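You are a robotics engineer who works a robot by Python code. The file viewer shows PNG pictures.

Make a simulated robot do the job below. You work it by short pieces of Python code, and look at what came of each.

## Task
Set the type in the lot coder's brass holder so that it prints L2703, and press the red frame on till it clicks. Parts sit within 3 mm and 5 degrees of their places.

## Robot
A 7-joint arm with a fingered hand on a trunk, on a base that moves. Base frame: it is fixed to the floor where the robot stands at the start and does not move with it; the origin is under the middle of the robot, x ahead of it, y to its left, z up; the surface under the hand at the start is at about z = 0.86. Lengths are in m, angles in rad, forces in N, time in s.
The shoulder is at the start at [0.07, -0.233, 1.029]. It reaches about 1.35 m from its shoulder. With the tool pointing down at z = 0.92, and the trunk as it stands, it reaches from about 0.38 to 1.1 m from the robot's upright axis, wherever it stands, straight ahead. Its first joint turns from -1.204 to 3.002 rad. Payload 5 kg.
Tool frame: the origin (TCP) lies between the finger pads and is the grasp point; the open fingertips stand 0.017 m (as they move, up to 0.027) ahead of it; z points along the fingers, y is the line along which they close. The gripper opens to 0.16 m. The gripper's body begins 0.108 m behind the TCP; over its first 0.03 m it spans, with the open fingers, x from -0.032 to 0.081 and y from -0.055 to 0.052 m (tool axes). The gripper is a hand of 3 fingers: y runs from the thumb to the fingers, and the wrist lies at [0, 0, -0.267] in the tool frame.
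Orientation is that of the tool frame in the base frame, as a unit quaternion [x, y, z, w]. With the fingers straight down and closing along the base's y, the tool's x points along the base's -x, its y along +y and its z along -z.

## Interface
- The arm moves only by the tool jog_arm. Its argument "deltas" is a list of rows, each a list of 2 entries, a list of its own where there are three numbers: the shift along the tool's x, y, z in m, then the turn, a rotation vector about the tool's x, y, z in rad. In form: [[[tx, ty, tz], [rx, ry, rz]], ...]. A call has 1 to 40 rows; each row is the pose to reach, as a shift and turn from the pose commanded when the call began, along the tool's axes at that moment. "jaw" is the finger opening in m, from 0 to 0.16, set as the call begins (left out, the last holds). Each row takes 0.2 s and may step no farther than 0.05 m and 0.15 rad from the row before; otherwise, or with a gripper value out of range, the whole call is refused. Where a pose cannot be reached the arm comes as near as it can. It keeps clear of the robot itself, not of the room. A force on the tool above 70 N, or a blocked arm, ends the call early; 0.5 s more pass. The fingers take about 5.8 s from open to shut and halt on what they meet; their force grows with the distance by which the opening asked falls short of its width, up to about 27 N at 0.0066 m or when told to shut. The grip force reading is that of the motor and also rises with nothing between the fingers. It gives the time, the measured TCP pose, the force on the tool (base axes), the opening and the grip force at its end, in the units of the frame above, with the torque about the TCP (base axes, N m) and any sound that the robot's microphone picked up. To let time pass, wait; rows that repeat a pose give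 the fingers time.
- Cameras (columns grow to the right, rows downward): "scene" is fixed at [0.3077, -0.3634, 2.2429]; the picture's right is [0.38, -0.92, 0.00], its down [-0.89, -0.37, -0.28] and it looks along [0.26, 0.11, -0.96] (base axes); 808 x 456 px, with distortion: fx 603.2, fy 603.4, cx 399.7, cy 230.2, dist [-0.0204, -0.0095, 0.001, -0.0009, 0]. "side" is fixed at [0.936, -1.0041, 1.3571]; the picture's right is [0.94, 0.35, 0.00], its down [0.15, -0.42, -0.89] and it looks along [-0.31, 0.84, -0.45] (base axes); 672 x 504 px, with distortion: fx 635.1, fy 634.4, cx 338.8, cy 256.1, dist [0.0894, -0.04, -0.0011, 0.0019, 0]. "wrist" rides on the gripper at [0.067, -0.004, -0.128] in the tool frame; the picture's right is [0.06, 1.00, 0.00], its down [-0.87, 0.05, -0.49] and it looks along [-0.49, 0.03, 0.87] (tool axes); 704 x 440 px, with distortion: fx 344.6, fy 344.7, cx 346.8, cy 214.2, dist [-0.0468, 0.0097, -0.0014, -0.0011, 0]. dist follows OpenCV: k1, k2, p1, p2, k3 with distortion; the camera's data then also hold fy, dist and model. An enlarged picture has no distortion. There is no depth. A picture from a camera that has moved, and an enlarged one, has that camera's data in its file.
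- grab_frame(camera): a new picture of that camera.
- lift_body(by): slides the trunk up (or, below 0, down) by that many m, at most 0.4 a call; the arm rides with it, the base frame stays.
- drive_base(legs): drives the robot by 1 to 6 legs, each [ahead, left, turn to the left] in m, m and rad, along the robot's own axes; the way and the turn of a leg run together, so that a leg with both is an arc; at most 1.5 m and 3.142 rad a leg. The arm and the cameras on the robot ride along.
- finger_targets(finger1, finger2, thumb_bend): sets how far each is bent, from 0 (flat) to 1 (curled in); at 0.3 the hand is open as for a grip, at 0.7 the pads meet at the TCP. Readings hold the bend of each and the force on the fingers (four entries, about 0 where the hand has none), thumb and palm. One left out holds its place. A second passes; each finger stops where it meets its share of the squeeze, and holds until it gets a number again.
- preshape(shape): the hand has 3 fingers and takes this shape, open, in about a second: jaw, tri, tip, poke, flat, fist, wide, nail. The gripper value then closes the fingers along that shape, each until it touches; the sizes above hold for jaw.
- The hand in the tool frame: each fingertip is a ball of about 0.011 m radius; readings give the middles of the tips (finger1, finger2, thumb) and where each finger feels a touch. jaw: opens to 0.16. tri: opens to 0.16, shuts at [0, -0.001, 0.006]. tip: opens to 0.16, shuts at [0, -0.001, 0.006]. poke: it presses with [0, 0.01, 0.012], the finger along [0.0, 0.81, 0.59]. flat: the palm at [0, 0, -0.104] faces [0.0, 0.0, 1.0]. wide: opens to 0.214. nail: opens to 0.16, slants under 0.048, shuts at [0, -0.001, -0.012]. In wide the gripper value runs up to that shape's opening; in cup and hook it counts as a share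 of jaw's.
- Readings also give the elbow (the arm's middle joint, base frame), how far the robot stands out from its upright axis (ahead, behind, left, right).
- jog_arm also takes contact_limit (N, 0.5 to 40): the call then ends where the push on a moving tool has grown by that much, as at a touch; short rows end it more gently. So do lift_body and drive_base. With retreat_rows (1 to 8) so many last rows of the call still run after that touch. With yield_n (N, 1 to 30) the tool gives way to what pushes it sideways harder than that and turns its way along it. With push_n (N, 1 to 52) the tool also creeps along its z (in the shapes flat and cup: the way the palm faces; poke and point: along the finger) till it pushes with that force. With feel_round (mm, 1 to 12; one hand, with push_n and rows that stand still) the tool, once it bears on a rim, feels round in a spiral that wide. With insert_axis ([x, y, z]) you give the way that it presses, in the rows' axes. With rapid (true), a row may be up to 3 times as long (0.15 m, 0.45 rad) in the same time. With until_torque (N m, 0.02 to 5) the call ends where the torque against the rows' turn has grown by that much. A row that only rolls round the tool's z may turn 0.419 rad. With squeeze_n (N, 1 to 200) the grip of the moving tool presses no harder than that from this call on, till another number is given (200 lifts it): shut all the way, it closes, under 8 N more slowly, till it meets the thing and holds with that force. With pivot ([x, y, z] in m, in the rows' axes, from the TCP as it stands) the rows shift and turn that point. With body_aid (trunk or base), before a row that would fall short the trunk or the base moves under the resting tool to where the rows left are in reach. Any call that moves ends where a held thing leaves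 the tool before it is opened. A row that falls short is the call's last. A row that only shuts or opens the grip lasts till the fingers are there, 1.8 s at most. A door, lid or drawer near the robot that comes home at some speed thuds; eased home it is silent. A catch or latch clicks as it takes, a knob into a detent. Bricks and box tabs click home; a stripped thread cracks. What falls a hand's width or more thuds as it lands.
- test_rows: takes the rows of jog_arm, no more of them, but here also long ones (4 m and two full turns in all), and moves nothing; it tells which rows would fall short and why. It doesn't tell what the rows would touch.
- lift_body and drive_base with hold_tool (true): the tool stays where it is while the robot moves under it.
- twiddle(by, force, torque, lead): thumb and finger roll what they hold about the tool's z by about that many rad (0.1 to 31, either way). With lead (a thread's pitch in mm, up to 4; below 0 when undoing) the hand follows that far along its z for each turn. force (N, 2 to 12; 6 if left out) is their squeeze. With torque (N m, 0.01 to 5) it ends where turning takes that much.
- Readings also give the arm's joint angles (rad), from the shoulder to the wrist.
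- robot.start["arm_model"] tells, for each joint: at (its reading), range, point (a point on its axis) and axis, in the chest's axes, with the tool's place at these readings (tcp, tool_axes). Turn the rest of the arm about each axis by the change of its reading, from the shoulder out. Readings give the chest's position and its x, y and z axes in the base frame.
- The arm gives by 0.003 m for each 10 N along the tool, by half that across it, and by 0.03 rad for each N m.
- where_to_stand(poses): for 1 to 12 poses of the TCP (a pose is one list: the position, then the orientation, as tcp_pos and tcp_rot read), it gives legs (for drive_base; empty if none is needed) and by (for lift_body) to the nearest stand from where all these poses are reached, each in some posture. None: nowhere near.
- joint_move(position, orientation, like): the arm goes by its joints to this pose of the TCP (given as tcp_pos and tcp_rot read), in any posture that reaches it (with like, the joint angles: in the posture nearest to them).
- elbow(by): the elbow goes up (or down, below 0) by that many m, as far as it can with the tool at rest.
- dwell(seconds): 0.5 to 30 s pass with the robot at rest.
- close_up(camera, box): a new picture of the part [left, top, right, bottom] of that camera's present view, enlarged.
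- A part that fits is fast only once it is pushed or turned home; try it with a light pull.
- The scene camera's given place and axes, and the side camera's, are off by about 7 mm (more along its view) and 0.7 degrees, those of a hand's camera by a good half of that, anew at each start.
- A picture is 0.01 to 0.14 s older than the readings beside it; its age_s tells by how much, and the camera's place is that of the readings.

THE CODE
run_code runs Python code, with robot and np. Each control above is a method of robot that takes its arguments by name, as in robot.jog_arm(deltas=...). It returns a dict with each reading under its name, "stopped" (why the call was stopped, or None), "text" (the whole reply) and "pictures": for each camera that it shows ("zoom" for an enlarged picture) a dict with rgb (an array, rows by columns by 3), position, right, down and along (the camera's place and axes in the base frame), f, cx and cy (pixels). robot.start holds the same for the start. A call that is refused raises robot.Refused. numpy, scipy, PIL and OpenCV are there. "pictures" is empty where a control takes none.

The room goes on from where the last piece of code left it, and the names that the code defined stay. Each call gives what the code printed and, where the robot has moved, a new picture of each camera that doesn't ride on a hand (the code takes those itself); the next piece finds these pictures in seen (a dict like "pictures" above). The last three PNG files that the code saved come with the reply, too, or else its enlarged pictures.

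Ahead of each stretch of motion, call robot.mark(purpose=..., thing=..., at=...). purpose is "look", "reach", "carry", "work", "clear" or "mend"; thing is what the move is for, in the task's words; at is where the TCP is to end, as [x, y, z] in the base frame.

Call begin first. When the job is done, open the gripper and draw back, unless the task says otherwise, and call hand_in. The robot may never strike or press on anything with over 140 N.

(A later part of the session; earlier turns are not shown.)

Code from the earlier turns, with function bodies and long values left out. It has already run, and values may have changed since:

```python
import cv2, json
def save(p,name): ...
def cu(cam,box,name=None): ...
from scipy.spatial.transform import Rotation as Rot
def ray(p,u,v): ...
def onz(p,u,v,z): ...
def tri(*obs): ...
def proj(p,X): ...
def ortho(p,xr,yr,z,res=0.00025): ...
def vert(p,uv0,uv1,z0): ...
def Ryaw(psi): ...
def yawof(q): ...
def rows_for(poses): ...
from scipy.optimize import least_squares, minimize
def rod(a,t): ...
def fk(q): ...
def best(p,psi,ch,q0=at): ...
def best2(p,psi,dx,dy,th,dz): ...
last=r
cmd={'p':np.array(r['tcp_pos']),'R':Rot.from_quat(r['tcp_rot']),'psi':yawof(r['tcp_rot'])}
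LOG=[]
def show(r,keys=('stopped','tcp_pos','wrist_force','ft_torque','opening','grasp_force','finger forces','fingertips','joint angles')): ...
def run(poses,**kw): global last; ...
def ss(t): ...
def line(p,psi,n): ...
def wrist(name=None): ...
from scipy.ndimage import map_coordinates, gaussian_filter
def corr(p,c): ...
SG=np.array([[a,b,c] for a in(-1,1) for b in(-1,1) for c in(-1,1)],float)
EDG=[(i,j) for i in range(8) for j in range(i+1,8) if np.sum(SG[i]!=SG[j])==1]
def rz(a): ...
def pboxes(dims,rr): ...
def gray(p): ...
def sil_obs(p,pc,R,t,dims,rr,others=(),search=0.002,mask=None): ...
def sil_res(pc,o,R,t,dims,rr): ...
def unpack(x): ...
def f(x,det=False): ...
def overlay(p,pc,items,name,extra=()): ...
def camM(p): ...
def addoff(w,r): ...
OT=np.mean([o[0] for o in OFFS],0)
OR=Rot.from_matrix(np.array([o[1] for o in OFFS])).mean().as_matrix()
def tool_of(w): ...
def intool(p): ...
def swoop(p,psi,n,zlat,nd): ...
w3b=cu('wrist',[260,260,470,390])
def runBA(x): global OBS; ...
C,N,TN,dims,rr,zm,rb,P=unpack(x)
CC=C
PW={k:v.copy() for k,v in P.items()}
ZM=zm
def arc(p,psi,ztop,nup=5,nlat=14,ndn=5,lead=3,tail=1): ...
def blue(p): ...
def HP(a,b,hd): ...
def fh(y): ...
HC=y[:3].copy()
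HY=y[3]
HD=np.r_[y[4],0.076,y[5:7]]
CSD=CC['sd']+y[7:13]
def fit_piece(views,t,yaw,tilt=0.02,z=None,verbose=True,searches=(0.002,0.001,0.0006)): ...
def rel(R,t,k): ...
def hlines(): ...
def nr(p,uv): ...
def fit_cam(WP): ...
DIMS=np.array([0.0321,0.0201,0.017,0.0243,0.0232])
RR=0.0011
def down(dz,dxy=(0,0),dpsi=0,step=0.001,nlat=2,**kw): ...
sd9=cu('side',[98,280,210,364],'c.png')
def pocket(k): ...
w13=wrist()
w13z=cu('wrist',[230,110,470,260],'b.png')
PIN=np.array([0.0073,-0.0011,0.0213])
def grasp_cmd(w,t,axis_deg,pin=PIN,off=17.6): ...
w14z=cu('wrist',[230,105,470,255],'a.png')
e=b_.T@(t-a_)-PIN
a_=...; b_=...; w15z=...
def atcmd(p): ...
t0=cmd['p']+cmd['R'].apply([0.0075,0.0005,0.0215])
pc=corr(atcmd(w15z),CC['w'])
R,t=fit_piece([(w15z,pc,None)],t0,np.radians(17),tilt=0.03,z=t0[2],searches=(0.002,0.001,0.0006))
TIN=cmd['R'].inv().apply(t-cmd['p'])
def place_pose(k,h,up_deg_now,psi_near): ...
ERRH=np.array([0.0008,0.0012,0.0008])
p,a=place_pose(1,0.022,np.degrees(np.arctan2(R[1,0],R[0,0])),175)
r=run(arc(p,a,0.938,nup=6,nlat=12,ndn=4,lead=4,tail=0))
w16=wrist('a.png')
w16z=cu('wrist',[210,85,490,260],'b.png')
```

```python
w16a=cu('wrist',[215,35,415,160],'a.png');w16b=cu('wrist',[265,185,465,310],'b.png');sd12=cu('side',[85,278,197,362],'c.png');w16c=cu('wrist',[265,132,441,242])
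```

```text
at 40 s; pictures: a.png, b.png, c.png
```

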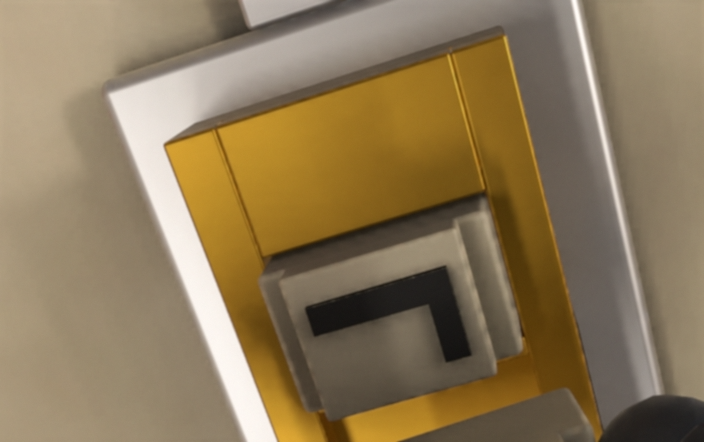

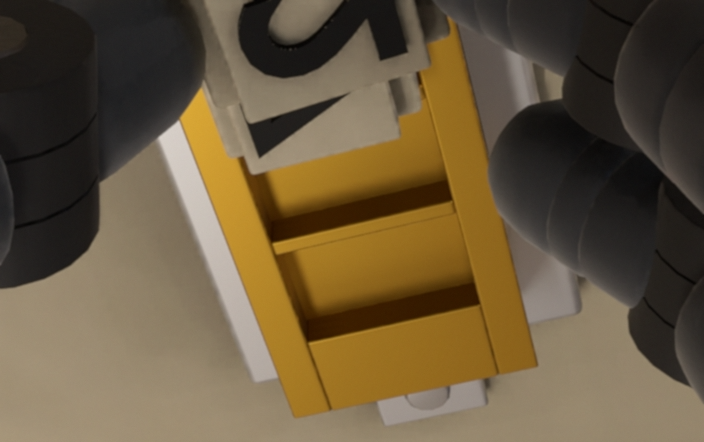

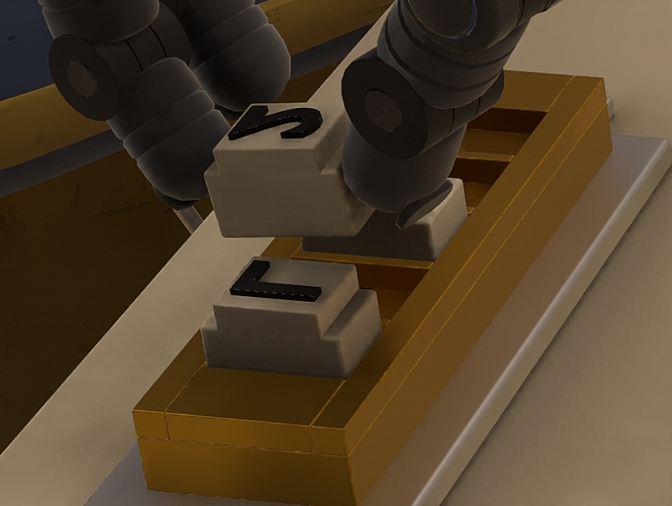

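```python
def corner(sx,sy,lev):
    Lb,W,Hb,Lt,H=DIMS;k=0.0003
    return np.array([sx*((Lt if lev==2 else Lb)/2-k),sy*(W/2-k),[k,Hb-k,H-k][lev]])
def fit_clicks(CL,t,yaw):
    RM=lambda y: cv2.Rodrigues(np.r_[y[3:5],0])[0]@rz(y[5])
    g=lambda y: np.concatenate([proj(pc,RM(y)@corner(*c)+y[:3])[0]-uv for pc,uv,c in CL])
    s=least_squares(g,np.r_[t,0,0,yaw],x_scale=0.001,loss='soft_l1');y=s.x
    print('clicks rms',np.sqrt(np.mean(s.fun**2)).round(2),'tilt',np.degrees(y[3:5]).round(2),'yaw',np.degrees(y[5]).round(2));return RM(y),y[:3]
def edge_pt(p,uv,n,w):
    if '_c' not in p: p['_c']=[gaussian_filter(p['rgb'][...,k].astype(float),0.8) for k in range(3)]
    ts=np.arange(-w-3,w+3.01,0.25);P=uv+ts[:,None]*n;d=np.array([n[1],-n[0]])
    V=np.array([np.mean([map_coordinates(g,[P[:,1]+o*d[1],P[:,0]+o*d[0]],order=1,mode='nearest') for o in(-2,0,2)],0) for g in p['_c']])
    dv=np.linalg.norm(np.gradient(gaussian_filter(V,(0,2)),axis=1),axis=0);k=12+np.argmax(dv[12:-12])
    if k<=12 or k>=len(ts)-13 or np.linalg.norm(V[:,k-12]-V[:,k+12])<18: return None
    sl=slice(k-6,k+7);ww=np.clip(dv[sl]-0.5*dv[k],0,None);return uv+n*(ts[sl]@ww)/ww.sum(),V[:,k-12],V[:,k+12]
def sil_obs2(p,pc,R,t,search,mask=None):
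    B=[b@R.T+t for b in pboxes(DIMS,RR)];cam=pc['position'];out=[]
    hulls=[cv2.convexHull(proj(pc,b@R.T+t).astype(np.float32)) for b in pboxes(DIMS,0)];ppm=pc['f']/((t-cam)@pc['along']);Hh,Ww=p['rgb'].shape[:2]
    for bi,b in enumerate(B):
        cen=proj(pc,b.mean(0))[0]
        for (i,j) in EDG:
            fs=[(R[:,k]*SG[i,k])@(cam-b[i])>0 for k in range(3) if SG[i,k]==SG[j,k]]
            if fs[0]==fs[1]: continue
            a,c=proj(pc,[b[i],b[j]]);d=c-a
            if np.linalg.norm(d)<8: continue
            d/=np.linalg.norm(d);n=np.array([-d[1],d[0]]);n*=np.sign(n@((a+c)/2-cen))
            for s in np.linspace(0.1,0.9,max(2,int(np.linalg.norm(c-a)/ppm/0.0015))):
                uv=proj(pc,b[i]*(1-s)+b[j]*s)[0]+n*RR*ppm
                if not(6<uv[0]<Ww-6 and 6<uv[1]<Hh-6): continue
                if cv2.pointPolygonTest(hulls[1-bi],tuple(map(float,uv+n*0.0006*ppm)),True)>-0.0001*ppm: continue
                if mask is not None and mask(uv): continue
                e=edge_pt(p,uv,n,max(3,search*ppm))
                if e is None or not(1.1<e[1][0]/(e[1][2]+1)<1.9): continue
                out.append((bi,i,j,s,*e[0],*n))
    return np.array(out)
def refine(views,R,t,searches=(0.001,0.0006,0.0005)):
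    for srch in searches:
        ob=[(pc,sil_obs2(p,pc,R,t,srch,m)) for p,pc,m in views];ob=[o for o in ob if len(o[1])]
        g=lambda y: np.concatenate([sil_res(pc,o,cv2.Rodrigues(y[3:])[0]@R,t+y[:3],DIMS,RR)/0.00015 for pc,o in ob]+[y/np.r_[[.002]*3,[.05]*3]])
        s=least_squares(g,np.zeros(6),x_scale=0.001,loss='cauchy');R=cv2.Rodrigues(s.x[3:])[0]@R;t=t+s.x[:3]
    print('refine n',[len(o[1]) for o in ob],'med',round(np.median(np.abs(s.fun))*0.15,3),'rot in holder (deg)',np.degrees(cv2.Rodrigues(rz(HY).T@R)[0].ravel()).round(2));return R,t
WP16=[(w16a,uv,ab) for uv,ab in [((164,145),(24,-76)),((215,128),(16.5,-76)),((450,53),(-16.5,-76)),((506,35),(-24,-76)),((263,258),(16.5,-58.7)),((485,190),(-16.5,-58.7))]]+[(w16b,uv,ab) for uv,ab in [((294,418),(24,76)),((331,410),(16.5,76)),((498,374),(-16.5,76)),((537,366),(-24,76)),((308,342),(16.5,58.7)),((480,303),(-16.5,58.7)),((273,242),(16.5,34.75)),((452,201),(-16.5,34.75))]]
cw=fit_cam(WP16);pw=corr(w16z,cw);ps=corr(sd12,CSD)
CL=[(ps,(220,237),(-1,-1,0)),(ps,(348,239),(1,-1,0)),(ps,(213,147),(-1,-1,2)),(ps,(313,149),(1,-1,2)),(ps,(248,103),(-1,1,2)),(ps,(204,173),(-1,-1,1)),(ps,(335,175),(1,-1,1)),(pw,(281,238),(1,-1,2)),(pw,(415,194),(-1,-1,2)),(pw,(444,299),(-1,1,2)),(pw,(315,340),(1,1,2)),(pw,(417,152),(-1,-1,0)),(pw,(257,205),(1,-1,0))]
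R,t=fit_clicks(CL,pocket(1)+[0,0,0.022],HY);rel(R,t,1)
R,t=refine([(w16c,corr(w16c,cw),None),(sd12,ps,lambda uv:uv[0]>335 and uv[1]<210)],R,t);rel(R,t,1)
R7,t7=refine([(sd9,corr(sd9,CSD),lambda uv:uv[1]>235)],rz(HY),pocket(2)-[0,0,0.007]);rel(R7,t7,2)
overlay(w16c,corr(w16c,cw),[(R,t)],'a.png',hlines());overlay(sd12,ps,[(R,t),(rz(HY),pocket(0)-[0,0,0.007])],'b.png',hlines())
```

```text
cam [-0.0001 -0.0016 -0.001   0.0012 -0.0009  0.0006] 0.99
clicks rms 2.03 tilt [ 2.83 -4.63] yaw 12.45
   to pocket 1 [-5.1329 -0.2287 19.4086] dyaw 0.46
refine n [41, 47] med 0.035 rot in holder (deg) [-0.82 -5.91  0.78]
   to pocket 1 [-5.1871 -0.0879 18.7819] dyaw 0.83
refine n [35] med 0.025 rot in holder (deg) [-0.35 -0.08  0.31]
   to pocket 2 [ 0.2502 -0.223  -6.6538] dyaw 0.31
at 40 s; pictures: a.png, b.png
```

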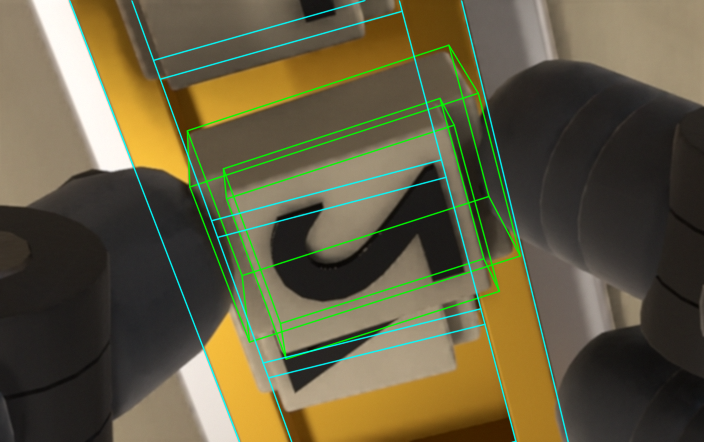

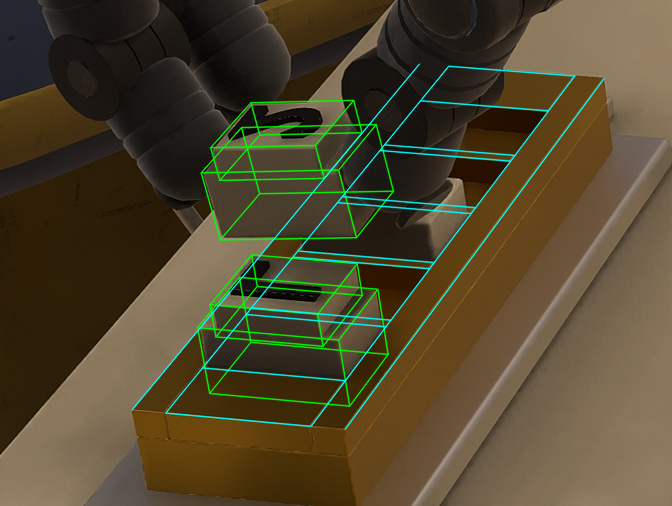

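```python
def run2(poses,**kw):
    global last
    old=dict(cmd)
    r=robot.jog_arm(deltas=rows_for(poses),**kw)
    p,Rr=poses[-1];p=np.array(p,float)
    if r['stopped']: p=np.r_[p[:2],r['tcp_pos'][2]]
    a=yawof(Rr.as_quat());a+=360*round((old['psi']-a)/360)
    cmd.update(p=p,R=Rr,psi=a);last=r;LOG.append((dict(cmd),{k:v for k,v in r.items() if k!='pictures'}));return r
def align(R,t,Rg,tg,n,nlat):
    """rows that take the held thing from (R,t) to (Rg,tg); sideways and turn are done within nlat rows"""
    rv=Rot.from_matrix(Rg@R.T).as_rotvec();out=[];d=np.array(tg)-t
    for i in range(1,n+1):
        s=ss(i/nlat);Q=Rot.from_rotvec(rv*s)
        out.append((t+np.r_[d[:2]*s,d[2]*ss(i/n)]+Q.apply(cmd['p']-t),Q*cmd['R']))
    return out
def auto_holder(pics,c0):
    """refine the wrist camera against the holder's outer top edges and seams"""
    segs=[((24,-74),(24,74)),((-24,-74),(-24,74)),((-22,76),(22,76)),((-15,58.7),(15,58.7)),((-15,-58.7),(15,-58.7)),((-22,-76),(22,-76))]
    c=c0.copy()
    for srch in (0.002,0.0008,0.0004):
        ob=[]
        for p in pics:
            pc=corr(p,CC['w']+c);Hh,Ww=p['rgb'].shape[:2];o=[]
            for a,b in segs:
                A,B=[rz(HY)@HP(*q,HD)+HC for q in(a,b)];ua,ub=proj(pc,[A,B]);d=(ub-ua)/np.linalg.norm(ub-ua);n=np.array([-d[1],d[0]])
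                for s in np.linspace(0,1,int(np.linalg.norm(A-B)/0.003)):
                    X=A+(B-A)*s;uv=proj(pc,X)[0];ppm=pc['f']/((X-pc['position'])@pc['along'])
                    if not(8<uv[0]<Ww-8 and 8<uv[1]<Hh-8): continue
                    e=edge_pt(p,uv,n,max(3,srch*ppm))
                    if e is None or max(v[0]/(v[2]+1) for v in e[1:])<2.3: continue
                    o.append((*X,*e[0],*n))
            if o: ob.append((p,np.array(o)))
        g=lambda c: np.concatenate([np.sum((proj(corr(p,CC['w']+c),o[:,:3])-o[:,3:5])*o[:,5:],1) for p,o in ob]+[(c-c0)/np.r_[[.0015]*3,[.002]*3]])
        s=least_squares(g,c,x_scale=0.001,loss='cauchy');c=s.x
    print('holder fit n',[len(o) for p,o in ob],'med px',np.median(np.abs(s.fun)).round(2),c);return c
c16=fit_cam([(atcmd(p),uv,ab) for p,uv,ab in WP16])-CC['w']
auto_holder([atcmd(w16a),atcmd(w16b)],c16)
r=run2(align(R,t,rz(HY),pocket(1)+[0,0,0.003],7,4));show(r)
w17a=atcmd(cu('wrist',[205,45,415,176]));w17b=atcmd(cu('wrist',[260,205,470,336]));sd13=cu('side',[85,283,197,367]);w17c=atcmd(cu('wrist',[265,132,441,242]))
c17=auto_holder([w17a,w17b],c16);pw=corr(w17c,CC['w']+c17);ps=corr(sd13,CSD)
R,t=refine([(w17c,pw,None),(sd13,ps,lambda uv:uv[1]>225)],rz(HY),pocket(1)+[0,0,0.003],searches=(0.0015,0.001,0.0006));rel(R,t,1)
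overlay(w17c,pw,[(R,t)],'a.png',hlines());overlay(sd13,ps,[(R,t)],'b.png',hlines());overlay(w17a,corr(w17a,CC['w']+c17),[],'c.png',hlines())
```

```text
cam [ 0.0009 -0.0015 -0.0005  0.0004 -0.0004 -0.0001] 1.0
holder fit n [55, 68] med px 0.25 [ 0.001  -0.0018 -0.0005 -0.0008 -0.0008  0.0001]
stopped None
tcp_pos [0.4452, -0.4089, 0.9148]
wrist_force [0.0, -0.4, -0.8]
ft_torque [-0.02, -0.02, -0.01]
opening 0.0349
grasp_force 5.0
finger forces [5.5, 0.1, 0.1, 0.0, 5.4, 0.0]
fingertips [[0.015, 0.0289, 0.0087], [-0.016, 0.0417, 0.0061], [0.0005, -0.0198, 0.0061]]
joint angles [2.508, 0.646, -2.208, 2.206, -1.211, 0.653, -0.407]
yaw 171.43 z axis [-0.1007 -0.0024 -0.9949] cmd [ 0.4457 -0.4114  0.9151] 171.6
* touch [[0.0124, 0.0206, 0.0091], None, [0.003, -0.0099, 0.0067]]
* joints allow a turn about the tool's z of [3.316, -2.618]
holder fit n [49, 60] med px 0.28 [ 0.0009  0.0023 -0.0025  0.007  -0.0077 -0.0001]
refine n [16, 19] med 0.122 rot in holder (deg) [-4.39 -6.9  -0.08]
   to pocket 1 [ 3.0907 -2.1312  4.9212] dyaw 0.19
at 42 s; pictures: scene, side, a.png, b.png, c.png
```

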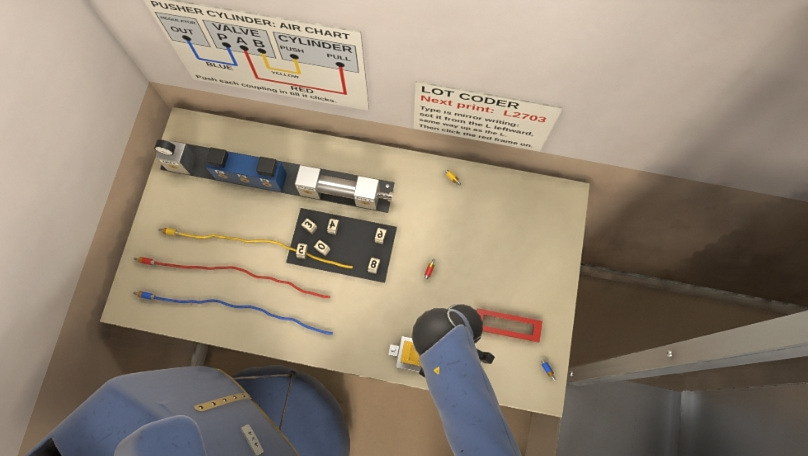

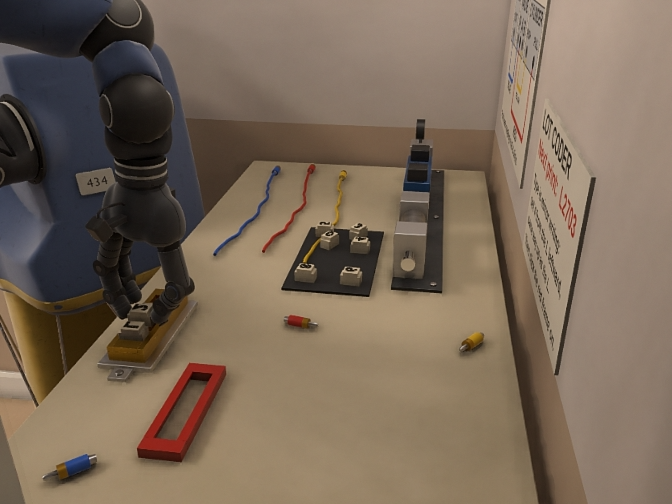

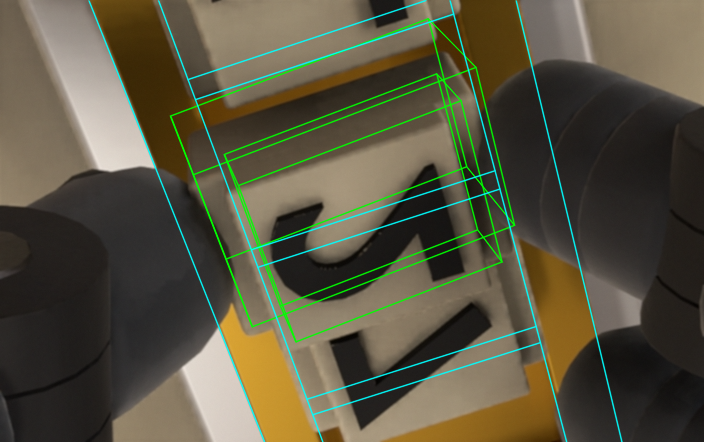

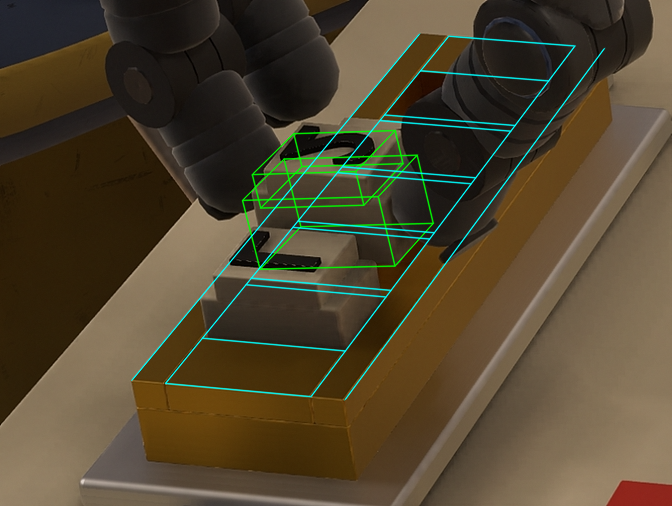

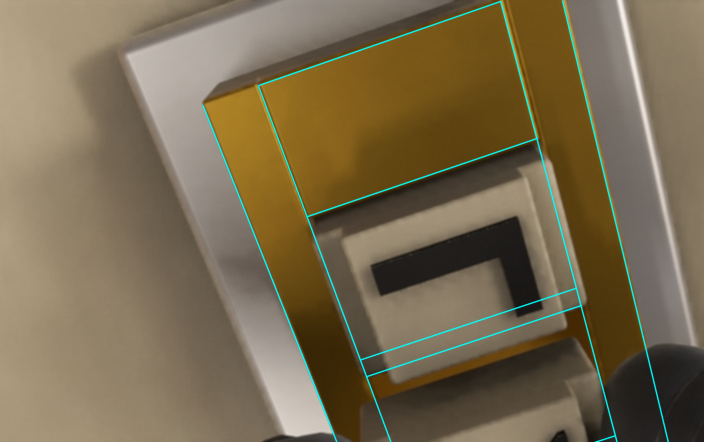

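```python
pw16=corr(w16c,cw)
R,t=fit_clicks(CL,pocket(1)+[0,0,0.022],HY)
R,t=refine([(w16c,pw16,None),(sd12,corr(sd12,CSD),lambda uv:uv[0]>335 and uv[1]<210)],R,t)
def tocam(pc,R,t): M=camM(pc);return M.T@R,M.T@(t-pc['position'])
def fromcam(pc,Rc,tc): M=camM(pc);return M@Rc,M@tc+pc['position']
INCAM=tocam(pw16,R,t)
w17d=atcmd(cu('wrist',[205,20,415,151]))
c17=auto_holder([w17a,w17b,w17d],c17);c17=auto_holder([w17a,w17b,w17d],c17)
pw=corr(w17c,CC['w']+c17);R,t=fromcam(pw,*INCAM);rel(R,t,1);print(np.degrees(cv2.Rodrigues(rz(HY).T@R)[0].ravel()))
overlay(w17b,corr(w17b,CC['w']+c17),[(R,t)],'a.png',hlines());overlay(sd13,ps,[(R,t)],'b.png');overlay(w17d,corr(w17d,CC['w']+c17),[(R,t)],'c.png',hlines())
```

```text
clicks rms 2.03 tilt [ 2.83 -4.63] yaw 12.45
refine n [41, 47] med 0.035 rot in holder (deg) [-0.82 -5.91  0.78]
holder fit n [49, 61, 47] med px 0.27 [ 0.001   0.0023 -0.0025  0.0071 -0.008  -0.0002]
holder fit n [49, 61, 47] med px 0.27 [ 0.001   0.0023 -0.0025  0.0071 -0.0081 -0.0003]
   to pocket 1 [1.875  0.8281 6.0702] dyaw -0.16
[-0.5566 -0.0786 -0.1592]
at 42 s; pictures: a.png, b.png, c.png
```

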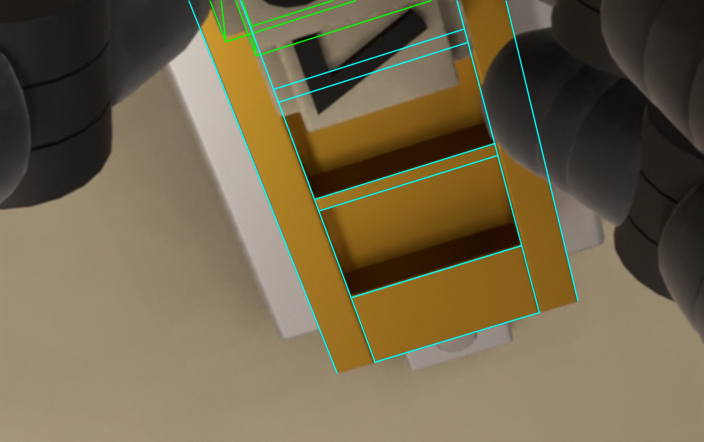

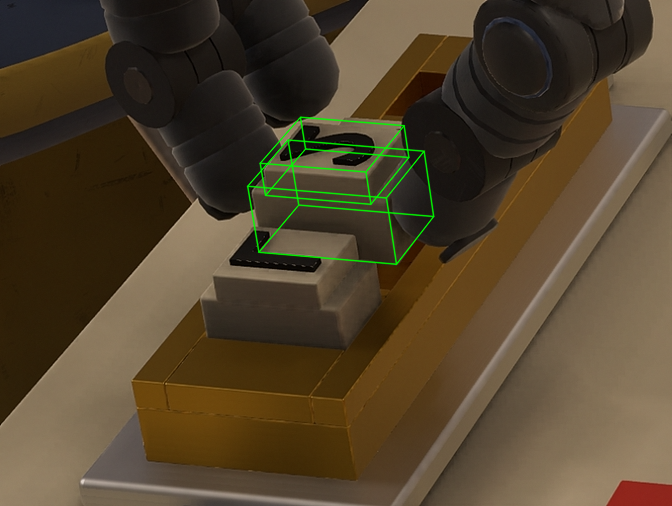

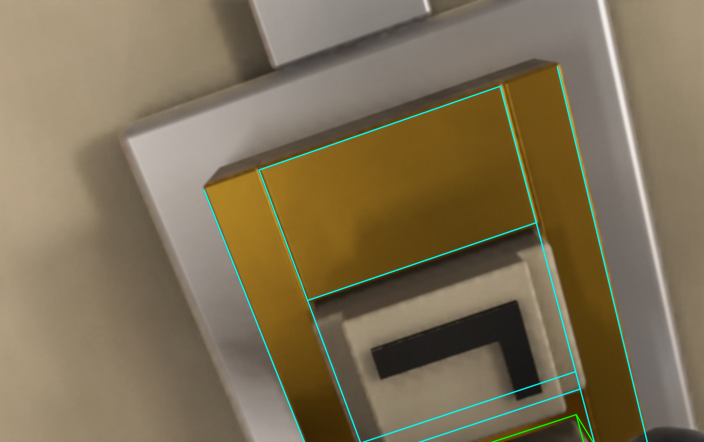

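```python
WP17=[(w17d,uv,ab) for uv,ab in [((203,187),(24,-76)),((260,168),(16.5,-76)),((505,83),(-16.5,-76)),((562,64),(-24,-76)),((309,301),(16.5,-58.7)),((538,223),(-16.5,-58.7))]]+[(w17b,uv,ab) for uv,ab in [((338,374),(24,76)),((577,301),(-24,76)),((351,297),(16.5,58.7)),((521,245),(-16.5,58.7)),((314,198),(16.5,34.75)),((494,143),(-16.5,34.75))]]
cw17=fit_cam(WP17);pw=corr(w17c,cw17);R,t=fromcam(pw,*INCAM);rel(R,t,1)
sd14=cu('side',[112,293,176,341]);ps=corr(sd14,CSD)
R,t=refine([(w16c,pw,None),(sd14,ps,None)],R,t);rel(R,t,1)
def bright(p,g=1.8): q=dict(p);q['rgb']=np.clip(p['rgb']*g,0,255).astype(np.uint8);return q
save(bright(sd14),'a.png');overlay(bright(sd14),ps,[(R,t)],'b.png',hlines());overlay(bright(w17c),pw,[(R,t)],'c.png',hlines())
```

```text
cam [-0.0007  0.0006 -0.0016 -0.0009  0.0002 -0.0001] 0.83
   to pocket 1 [2.1387 0.9813 4.9681] dyaw 0.01
refine n [45, 33] med 0.032 rot in holder (deg) [0.47 1.11 0.19]
   to pocket 1 [2.2378 0.7706 5.6156] dyaw 0.2
at 42 s; pictures: a.png, b.png, c.png
```

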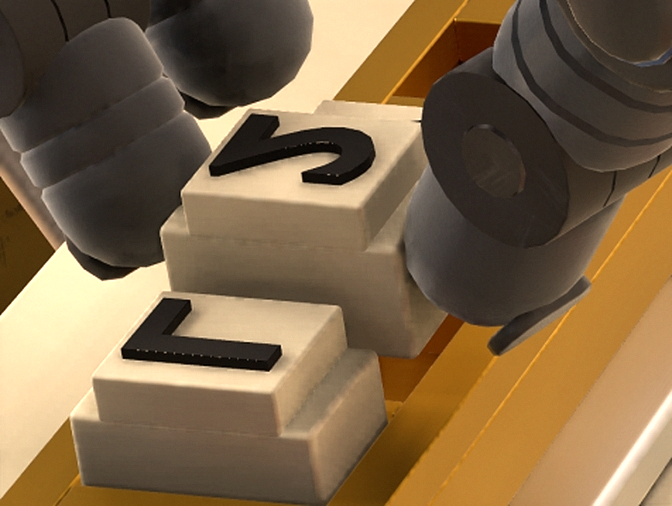

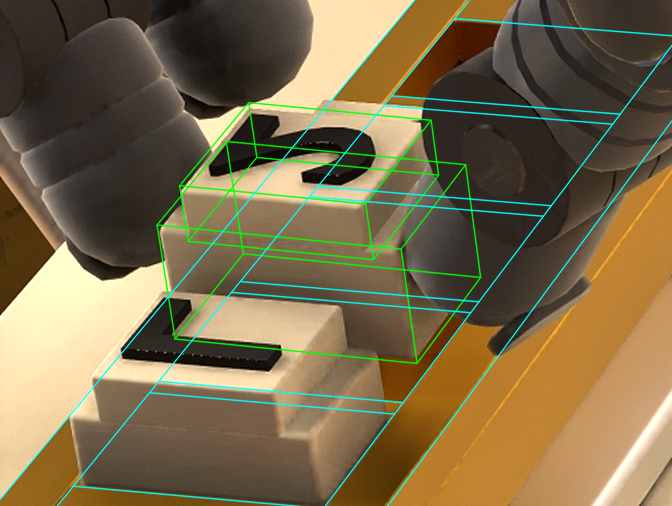

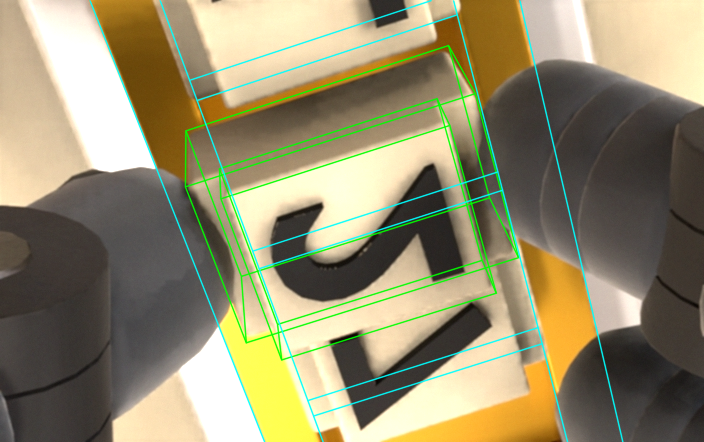

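```python
INCAM=tocam(pw,R,t);t17=t.copy();R17=R.copy()
def track(p0,p1,uv,half=28,srch=70):
    u,v=map(int,uv);g0=p0['rgb'].astype(np.float32);g1=p1['rgb'].astype(np.float32);Hh,Ww=g0.shape[:2]
    a0,b0=max(0,u-half),max(0,v-half);T=g0[b0:v+half,a0:u+half];a1,b1=max(0,a0-srch),max(0,b0-srch)
    M=cv2.matchTemplate(g1[b1:v+half+srch,a1:u+half+srch],T,cv2.TM_CCOEFF_NORMED);_,mx,_,(i,j)=cv2.minMaxLoc(M)
    sub=lambda a,b,c:0.5*(a-c)/(a-2*b+c)
    di=sub(*M[j,i-1:i+2]) if 0<i<M.shape[1]-1 else 0;dj=sub(*M[j-1:j+2,i]) if 0<j<M.shape[0]-1 else 0
    return np.array([uv[0]+a1+i+di-a0,uv[1]+b1+j+dj-b0]),mx
def remeasure():
    d=atcmd(cu('wrist',[205,20,415,151]));b=atcmd(cu('wrist',[260,205,470,336]));c=atcmd(cu('wrist',[265,132,441,242]));s=cu('side',[112,293,176,341])
    WPn=[]
    for p,uv,ab in WP17:
        q=d if p is w17d else b;u,m=track(p,q,uv,22,60)
        if m>0.85: WPn.append((q,u,ab))
    print(len(WPn));cwn=fit_cam(WPn);pw=corr(c,cwn);R,t=fromcam(pw,*INCAM);rel(R,t,1)
    print('glyph in hand px',track(w17c,c,(370,240),60,30))
    u,m=track(sd14,s,(295,150),50,90);X=np.array([0,0,0.024]);print('side px moved',u-[295,150],'predicted',proj(ps,R@X+t)-proj(ps,R17@X+t17))
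    overlay(bright(s),ps,[(R,t)],'b.png');overlay(bright(c),pw,[(R,t)],'c.png',hlines());return R,t
r=run2(align(R,t,R,pocket(1)+[0,0,0.0018],3,3));show(r)
R,t=remeasure()
```

```text
stopped None
tcp_pos [0.4439, -0.4115, 0.9139]
wrist_force [-0.9, 0.0, 0.5]
ft_torque [-0.03, 0.0, -0.02]
opening 0.0349
grasp_force 5.0
finger forces [5.5, 0.0, 0.0, 0.0, 5.5, 0.1]
fingertips [[0.015, 0.0289, 0.0087], [-0.016, 0.0417, 0.0061], [0.0005, -0.0198, 0.0061]]
joint angles [2.506, 0.651, -2.21, 2.211, -1.211, 0.648, -0.408]
yaw 171.58 z axis [-0.1024 -0.0067 -0.9947] cmd [ 0.4436 -0.4126  0.9113] 171.6
* touch [[0.0119, 0.0211, 0.0094], None, [0.0027, -0.0108, 0.0069]]
* joints allow a turn about the tool's z of [3.316, -2.618]
11
cam [-0.0009  0.0009 -0.0012 -0.0015  0.0002 -0.0004] 0.91
   to pocket 1 [0.3391 0.4217 1.6061] dyaw 0.21
glyph in hand px (array([370.0029, 239.9896], dtype=float32), 0.9996379613876343)
side px moved [-12.0673  26.0204] predicted [[-11.0326  27.4171]]
at 43 s; pictures: scene, side, b.png, c.png
```

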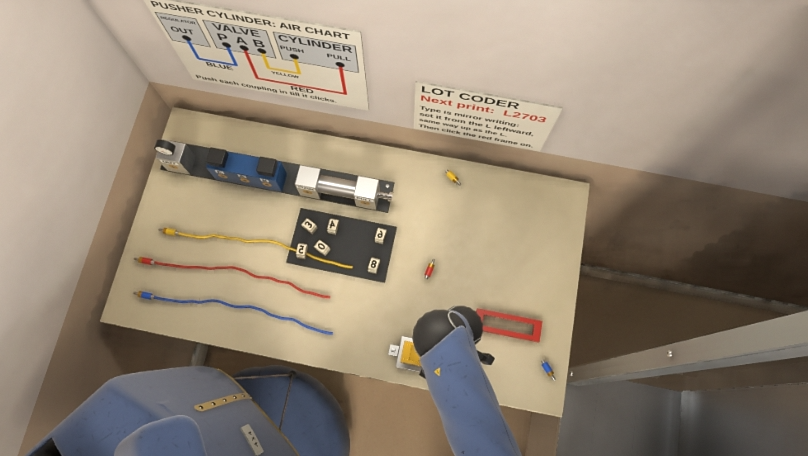

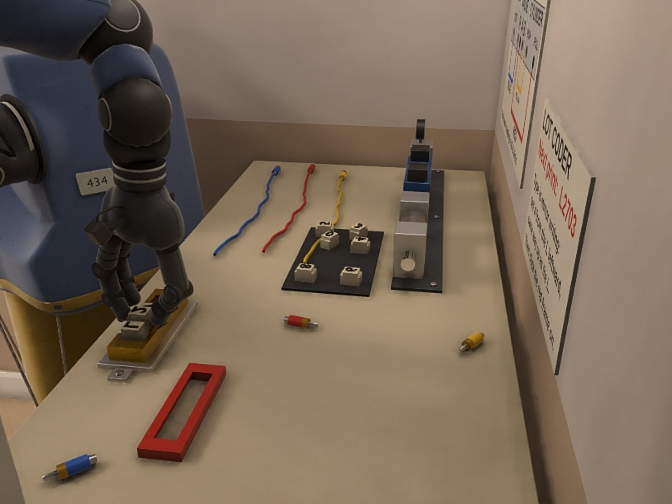

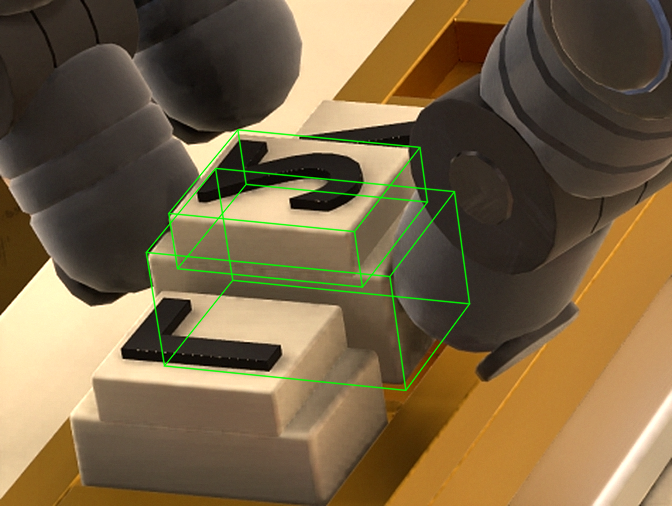

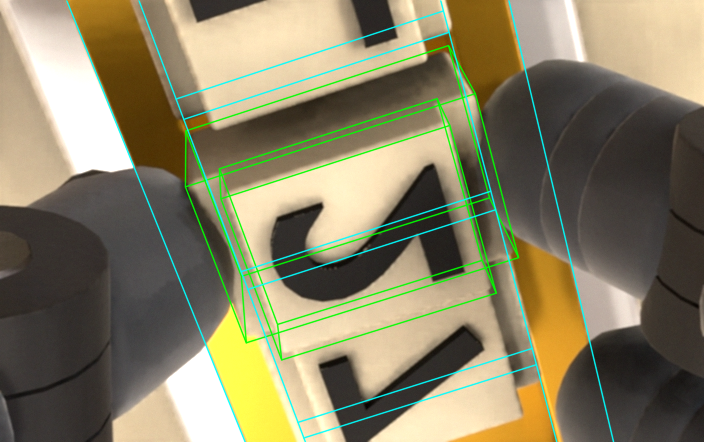

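```python
def down2(dz,dxy,step=0.0008,**kw):
    n=int(np.ceil(dz/step));p0=cmd['p'].copy()
    return run2([(p0+np.r_[dxy[:2],-dz*i/n],cmd['R']) for i in range(1,n+1)],**kw)
z0=cmd['p'][2];h0=t[2]
r=down2(0.005,pocket(1)-t,contact_limit=2.5);show(r)
R,t=remeasure()
if r['stopped']: cmd['p'][2]=z0+t[2]-h0
```

```text
stopped stopped in row 7: the force on the tool changed by as much as was asked; the commanded pose now lies on the row's line, as far along as the tool got
tcp_pos [0.4424, -0.4116, 0.9089]
wrist_force [0.4, 1.6, 0.9]
ft_torque [0.04, -0.02, 0.0]
opening 0.0349
grasp_force 6.3
finger forces [5.7, 0.0, 0.0, 0.1, 6.9, 0.0]
fingertips [[0.015, 0.0289, 0.0087], [-0.016, 0.0417, 0.0061], [0.0005, -0.0198, 0.0061]]
joint angles [2.499, 0.653, -2.211, 2.213, -1.21, 0.637, -0.408]
yaw 171.58 z axis [-0.0981 -0.0056 -0.9952] cmd [ 0.4434 -0.4131  0.9089] 171.6
* touch [[0.0125, 0.0212, 0.0094], None, [0.0041, -0.0112, 0.0097]]
* joints allow a turn about the tool's z of [3.316, -2.618]
* stopped in row 7 the force on the tool changed by as much as was asked; the commanded pose now lies on the row's line, as far along as the tool got
11
cam [-0.0013 -0.001   0.0004 -0.0007  0.0001 -0.0007] 1.06
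   to pocket 1 [-0.0896 -0.9992 -3.1729] dyaw 0.22
glyph in hand px (array([372.3219, 239.1441], dtype=float32), 0.9956731796264648)
side px moved [-17.1006  63.9073] predicted [[-13.6569  65.0785]]
at 44 s; pictures: scene, side, b.png, c.png
```

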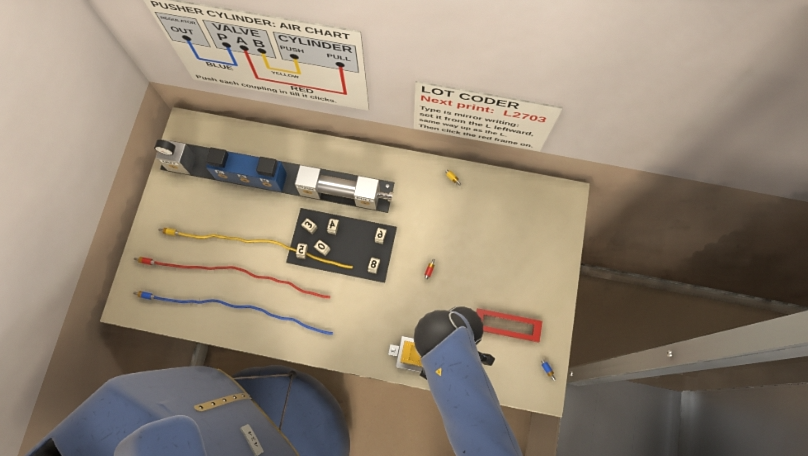

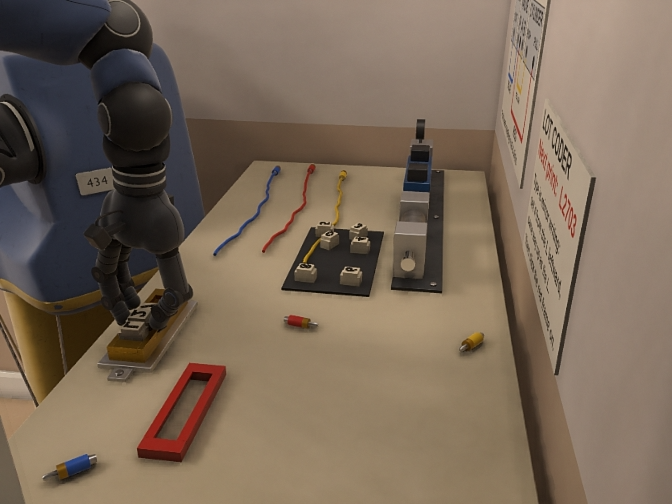

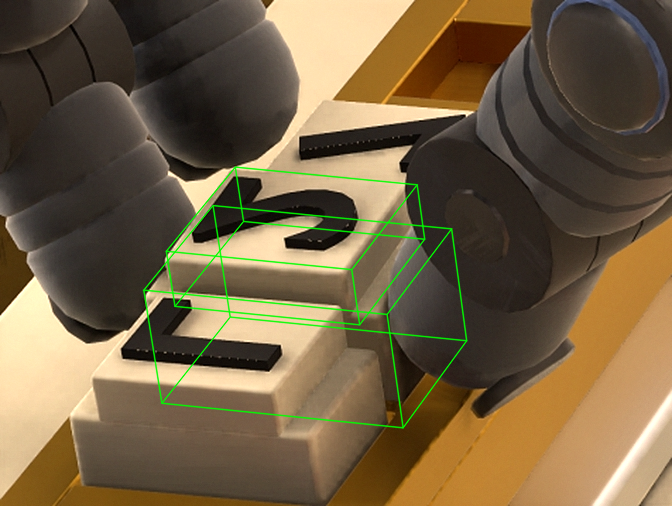

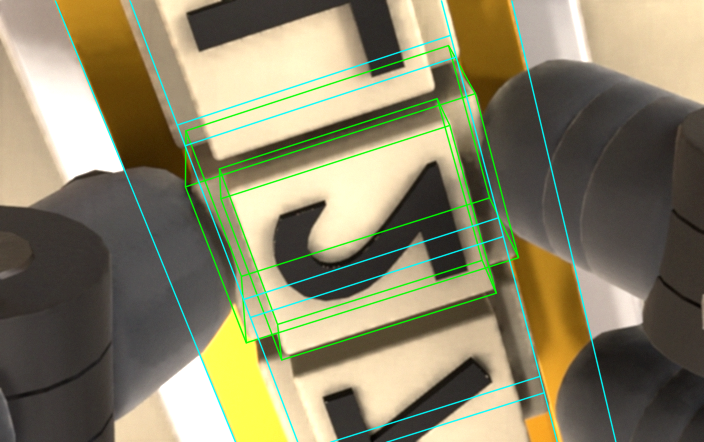

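```python
robot.mark(purpose='clear',thing='type 2',at=cmd['p'].tolist())
r=run2([(cmd['p']+rz(HY)@[0,0.0004,0.0002],cmd['R'])],jaw=0.06);show(r)
s=cu('side',[112,293,176,341]);overlay(bright(s),corr(s,CSD),[(rz(HY),pocket(1)-[0,0,0.0067])],'a.png');cu('wrist',[245,112,461,262],'b.png')
# finger room
def boxdist(X,k):
    L=(X-np.r_[PW[k][:2],ZM])@rz(PW[k][2]);d=[]
    for b in pboxes(DIMS,0): d.append(np.linalg.norm(np.maximum(0,np.maximum(b.min(0)-L,L-b.max(0))),axis=1))
    return np.min(d)
def room(k,axis,fing,op,others):
    sgn=1 if fing==1 else -1;Rr=Ryaw(axis-sgn*17.1);o=np.r_[PW[k][:2],ZM]-Rr.apply([sgn*0.0075,-0.0005,0.0215]);s_=np.linspace(0,1,12)[:,None];out={}
    for nm,tip,d in (('f1',[0.015,op/2+0.0105,0.006],[0,0.019,-0.021]),('f2',[-0.015,op/2+0.0105,0.006],[0,0.019,-0.021]),('th',[0,-op/2-0.012,0.005],[0,-0.0125,-0.025])):
        X=o+Rr.apply(np.array(tip)+s_*d);out[nm]=min((round(float(boxdist(X,j)-0.011)*1e3,1),j) for j in others)
    return out
for ax in (77,257):
    for fg in (1,2): print('0',ax,fg,room('0',ax,fg,0.038,['5','3','4']))
print('3',room('3',76,1,0.04,['5','4']))
o=ortho(corr(w3b,CC['w']+N[3]),(0.5432,0.5832),(-0.0693,-0.0293),ZM+0.0238,0.0001)
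M=cv2.getRotationMatrix2D((200,200),-77,1);o=cv2.warpAffine(o,M,(400,400));save(np.hstack([o,o[::-1,::-1]]),'c.png')
```

```text
stopped None
tcp_pos [0.4424, -0.4119, 0.9086]
wrist_force [-0.4, -0.2, -1.2]
ft_torque [0.0, 0.0, -0.03]
opening 0.061
grasp_force 0.1
finger forces [0.1, 0.0, 0.1, 0.0, 0.0, 0.1]
fingertips [[0.0155, 0.0412, 0.006], [-0.0149, 0.0409, 0.0064], [0.0004, -0.0423, 0.005]]
joint angles [2.499, 0.653, -2.211, 2.213, -1.21, 0.637, -0.408]
yaw 171.5 z axis [-0.0995 -0.004  -0.995 ] cmd [ 0.4433 -0.4127  0.9067] 171.6
* joints allow a turn about the tool's z of [3.316, -2.618]
0 77 1 {'f1': (0.2, '3'), 'f2': (0.3, '4'), 'th': (44.8, '4')}
0 77 2 {'f1': (-11.0, '5'), 'f2': (2.0, '5'), 'th': (41.7, '4')}
0 257 1 {'f1': (44.5, '4'), 'f2': (30.7, '5'), 'th': (3.9, '3')}
0 257 2 {'f1': (13.6, '4'), 'f2': (41.6, '4'), 'th': (2.3, '5')}
3 {'f1': (54.1, '5'), 'f2': (44.1, '4'), 'th': (9.4, '4')}
at 47 s; pictures: scene, side, a.png, b.png, c.png
```

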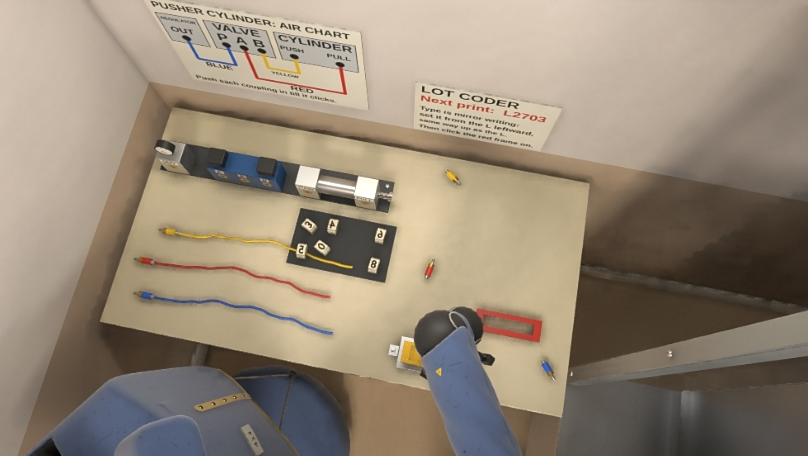

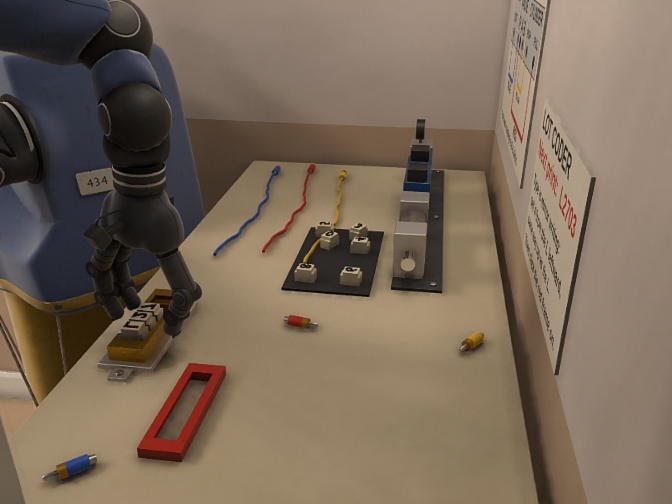

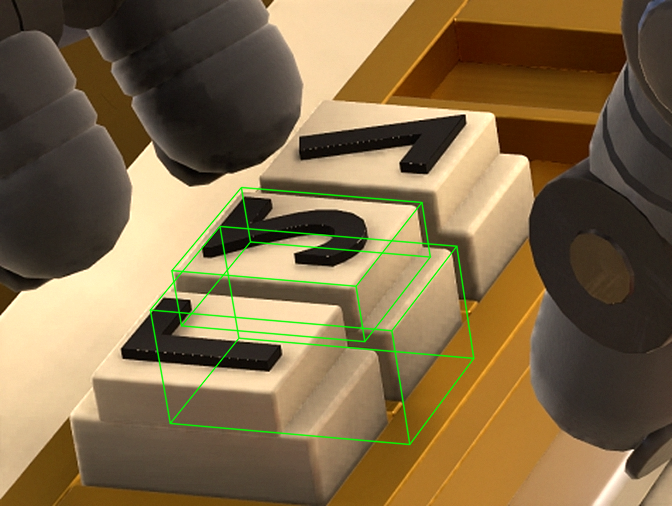

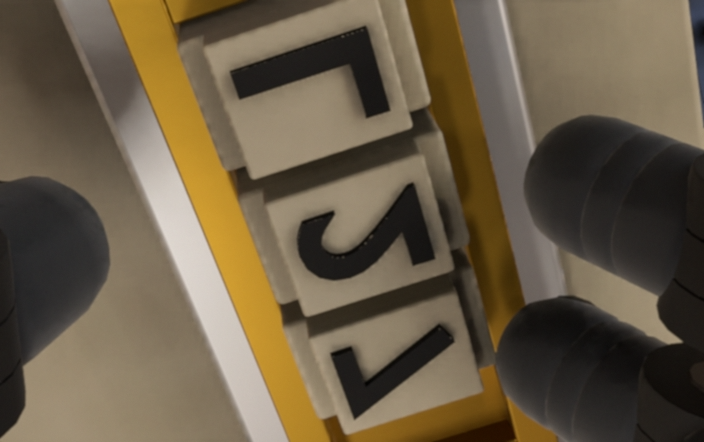

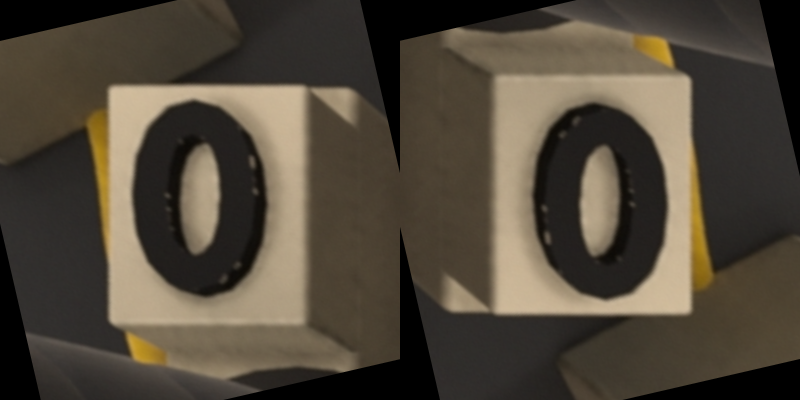

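```python
def arc2(p,psi,ztop,nup=5,nlat=14,ndn=5,lead=3,tail=1):
    tl=(cmd['R']*Ryaw(cmd['psi']).inv()).as_rotvec()
    return [(q,Rot.from_rotvec(tl*(1-ss((i+1-lead)/nlat)))*Ryaw(a)) for i,(q,a) in enumerate(arc(p,psi,ztop,nup,nlat,ndn,lead,tail))]
sc6=cu('scene',[280,205,414,281])
for k in '0385':
    R,t=fit_piece([(sc6,corr(sc6,CC['sc']),None)],np.r_[PW[k][:2],ZM],PW[k][2],tilt=0.001,z=ZM,verbose=False);print(k,t[:2]-PW[k][:2])
PIN=np.array([0.0073,-0.0008,0.0215])
tg=np.r_[PW['0'][:2],ZM]-Ryaw(239.9).apply(PIN)
robot.mark(purpose='reach',thing='type 0',at=tg.tolist())
r=run2(arc2([tg[0],tg[1]-0.0014,0.92],239.9,0.95,nup=5,nlat=16,lead=3),jaw=0.038);show(r)
w18=wrist('a.png');addoff(w18,r)
w18z=atcmd(cu('wrist',[240,75,452,207]));pc=corr(w18z,CC['w'])
R,t=fit_piece([(w18z,pc,None)],np.r_[PW['0'][:2]-[0,0.0014],ZM-0.0005],PW['0'][2],tilt=0.001,z=ZM-0.0005,searches=(0.003,0.0015,0.0006))
print('in tool',cmd['R'].inv().apply(t-cmd['p']));overlay(w18z,pc,[(R,t)],'b.png')
```

```text
0 [-0.0001  0.    ]
3 [-0.  0.]
8 [ 0.     -0.0002]
5 [-0.  0.]
stopped None
tcp_pos [0.556, -0.0468, 0.9224]
wrist_force [-0.3, -0.6, 1.0]
ft_torque [0.03, 0.0, 0.01]
opening 0.0384
grasp_force 0.1
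finger forces [0.0, 0.0, 0.0, 0.0, 0.1, 0.1]
fingertips [[0.0143, 0.0298, 0.0063], [-0.0156, 0.0301, 0.0066], [0.0003, -0.0309, 0.0048]]
joint angles [2.421, 0.07, -1.915, 2.005, -0.942, 0.649, -1.007]
yaw 239.62 z axis [ 0.0009 -0.0044 -1.    ] cmd [ 0.5565 -0.0478  0.92  ] 239.9
* joints allow a turn about the tool's z of [4.014, -2.094]
fit n [48] med 0.067 t [ 0.5635 -0.0507  0.8651] tilt [0.03 0.02] yaw 77.22
in tool [ 0.0076 -0.001   0.0549]
at 51 s; pictures: scene, side, a.png, b.png
```

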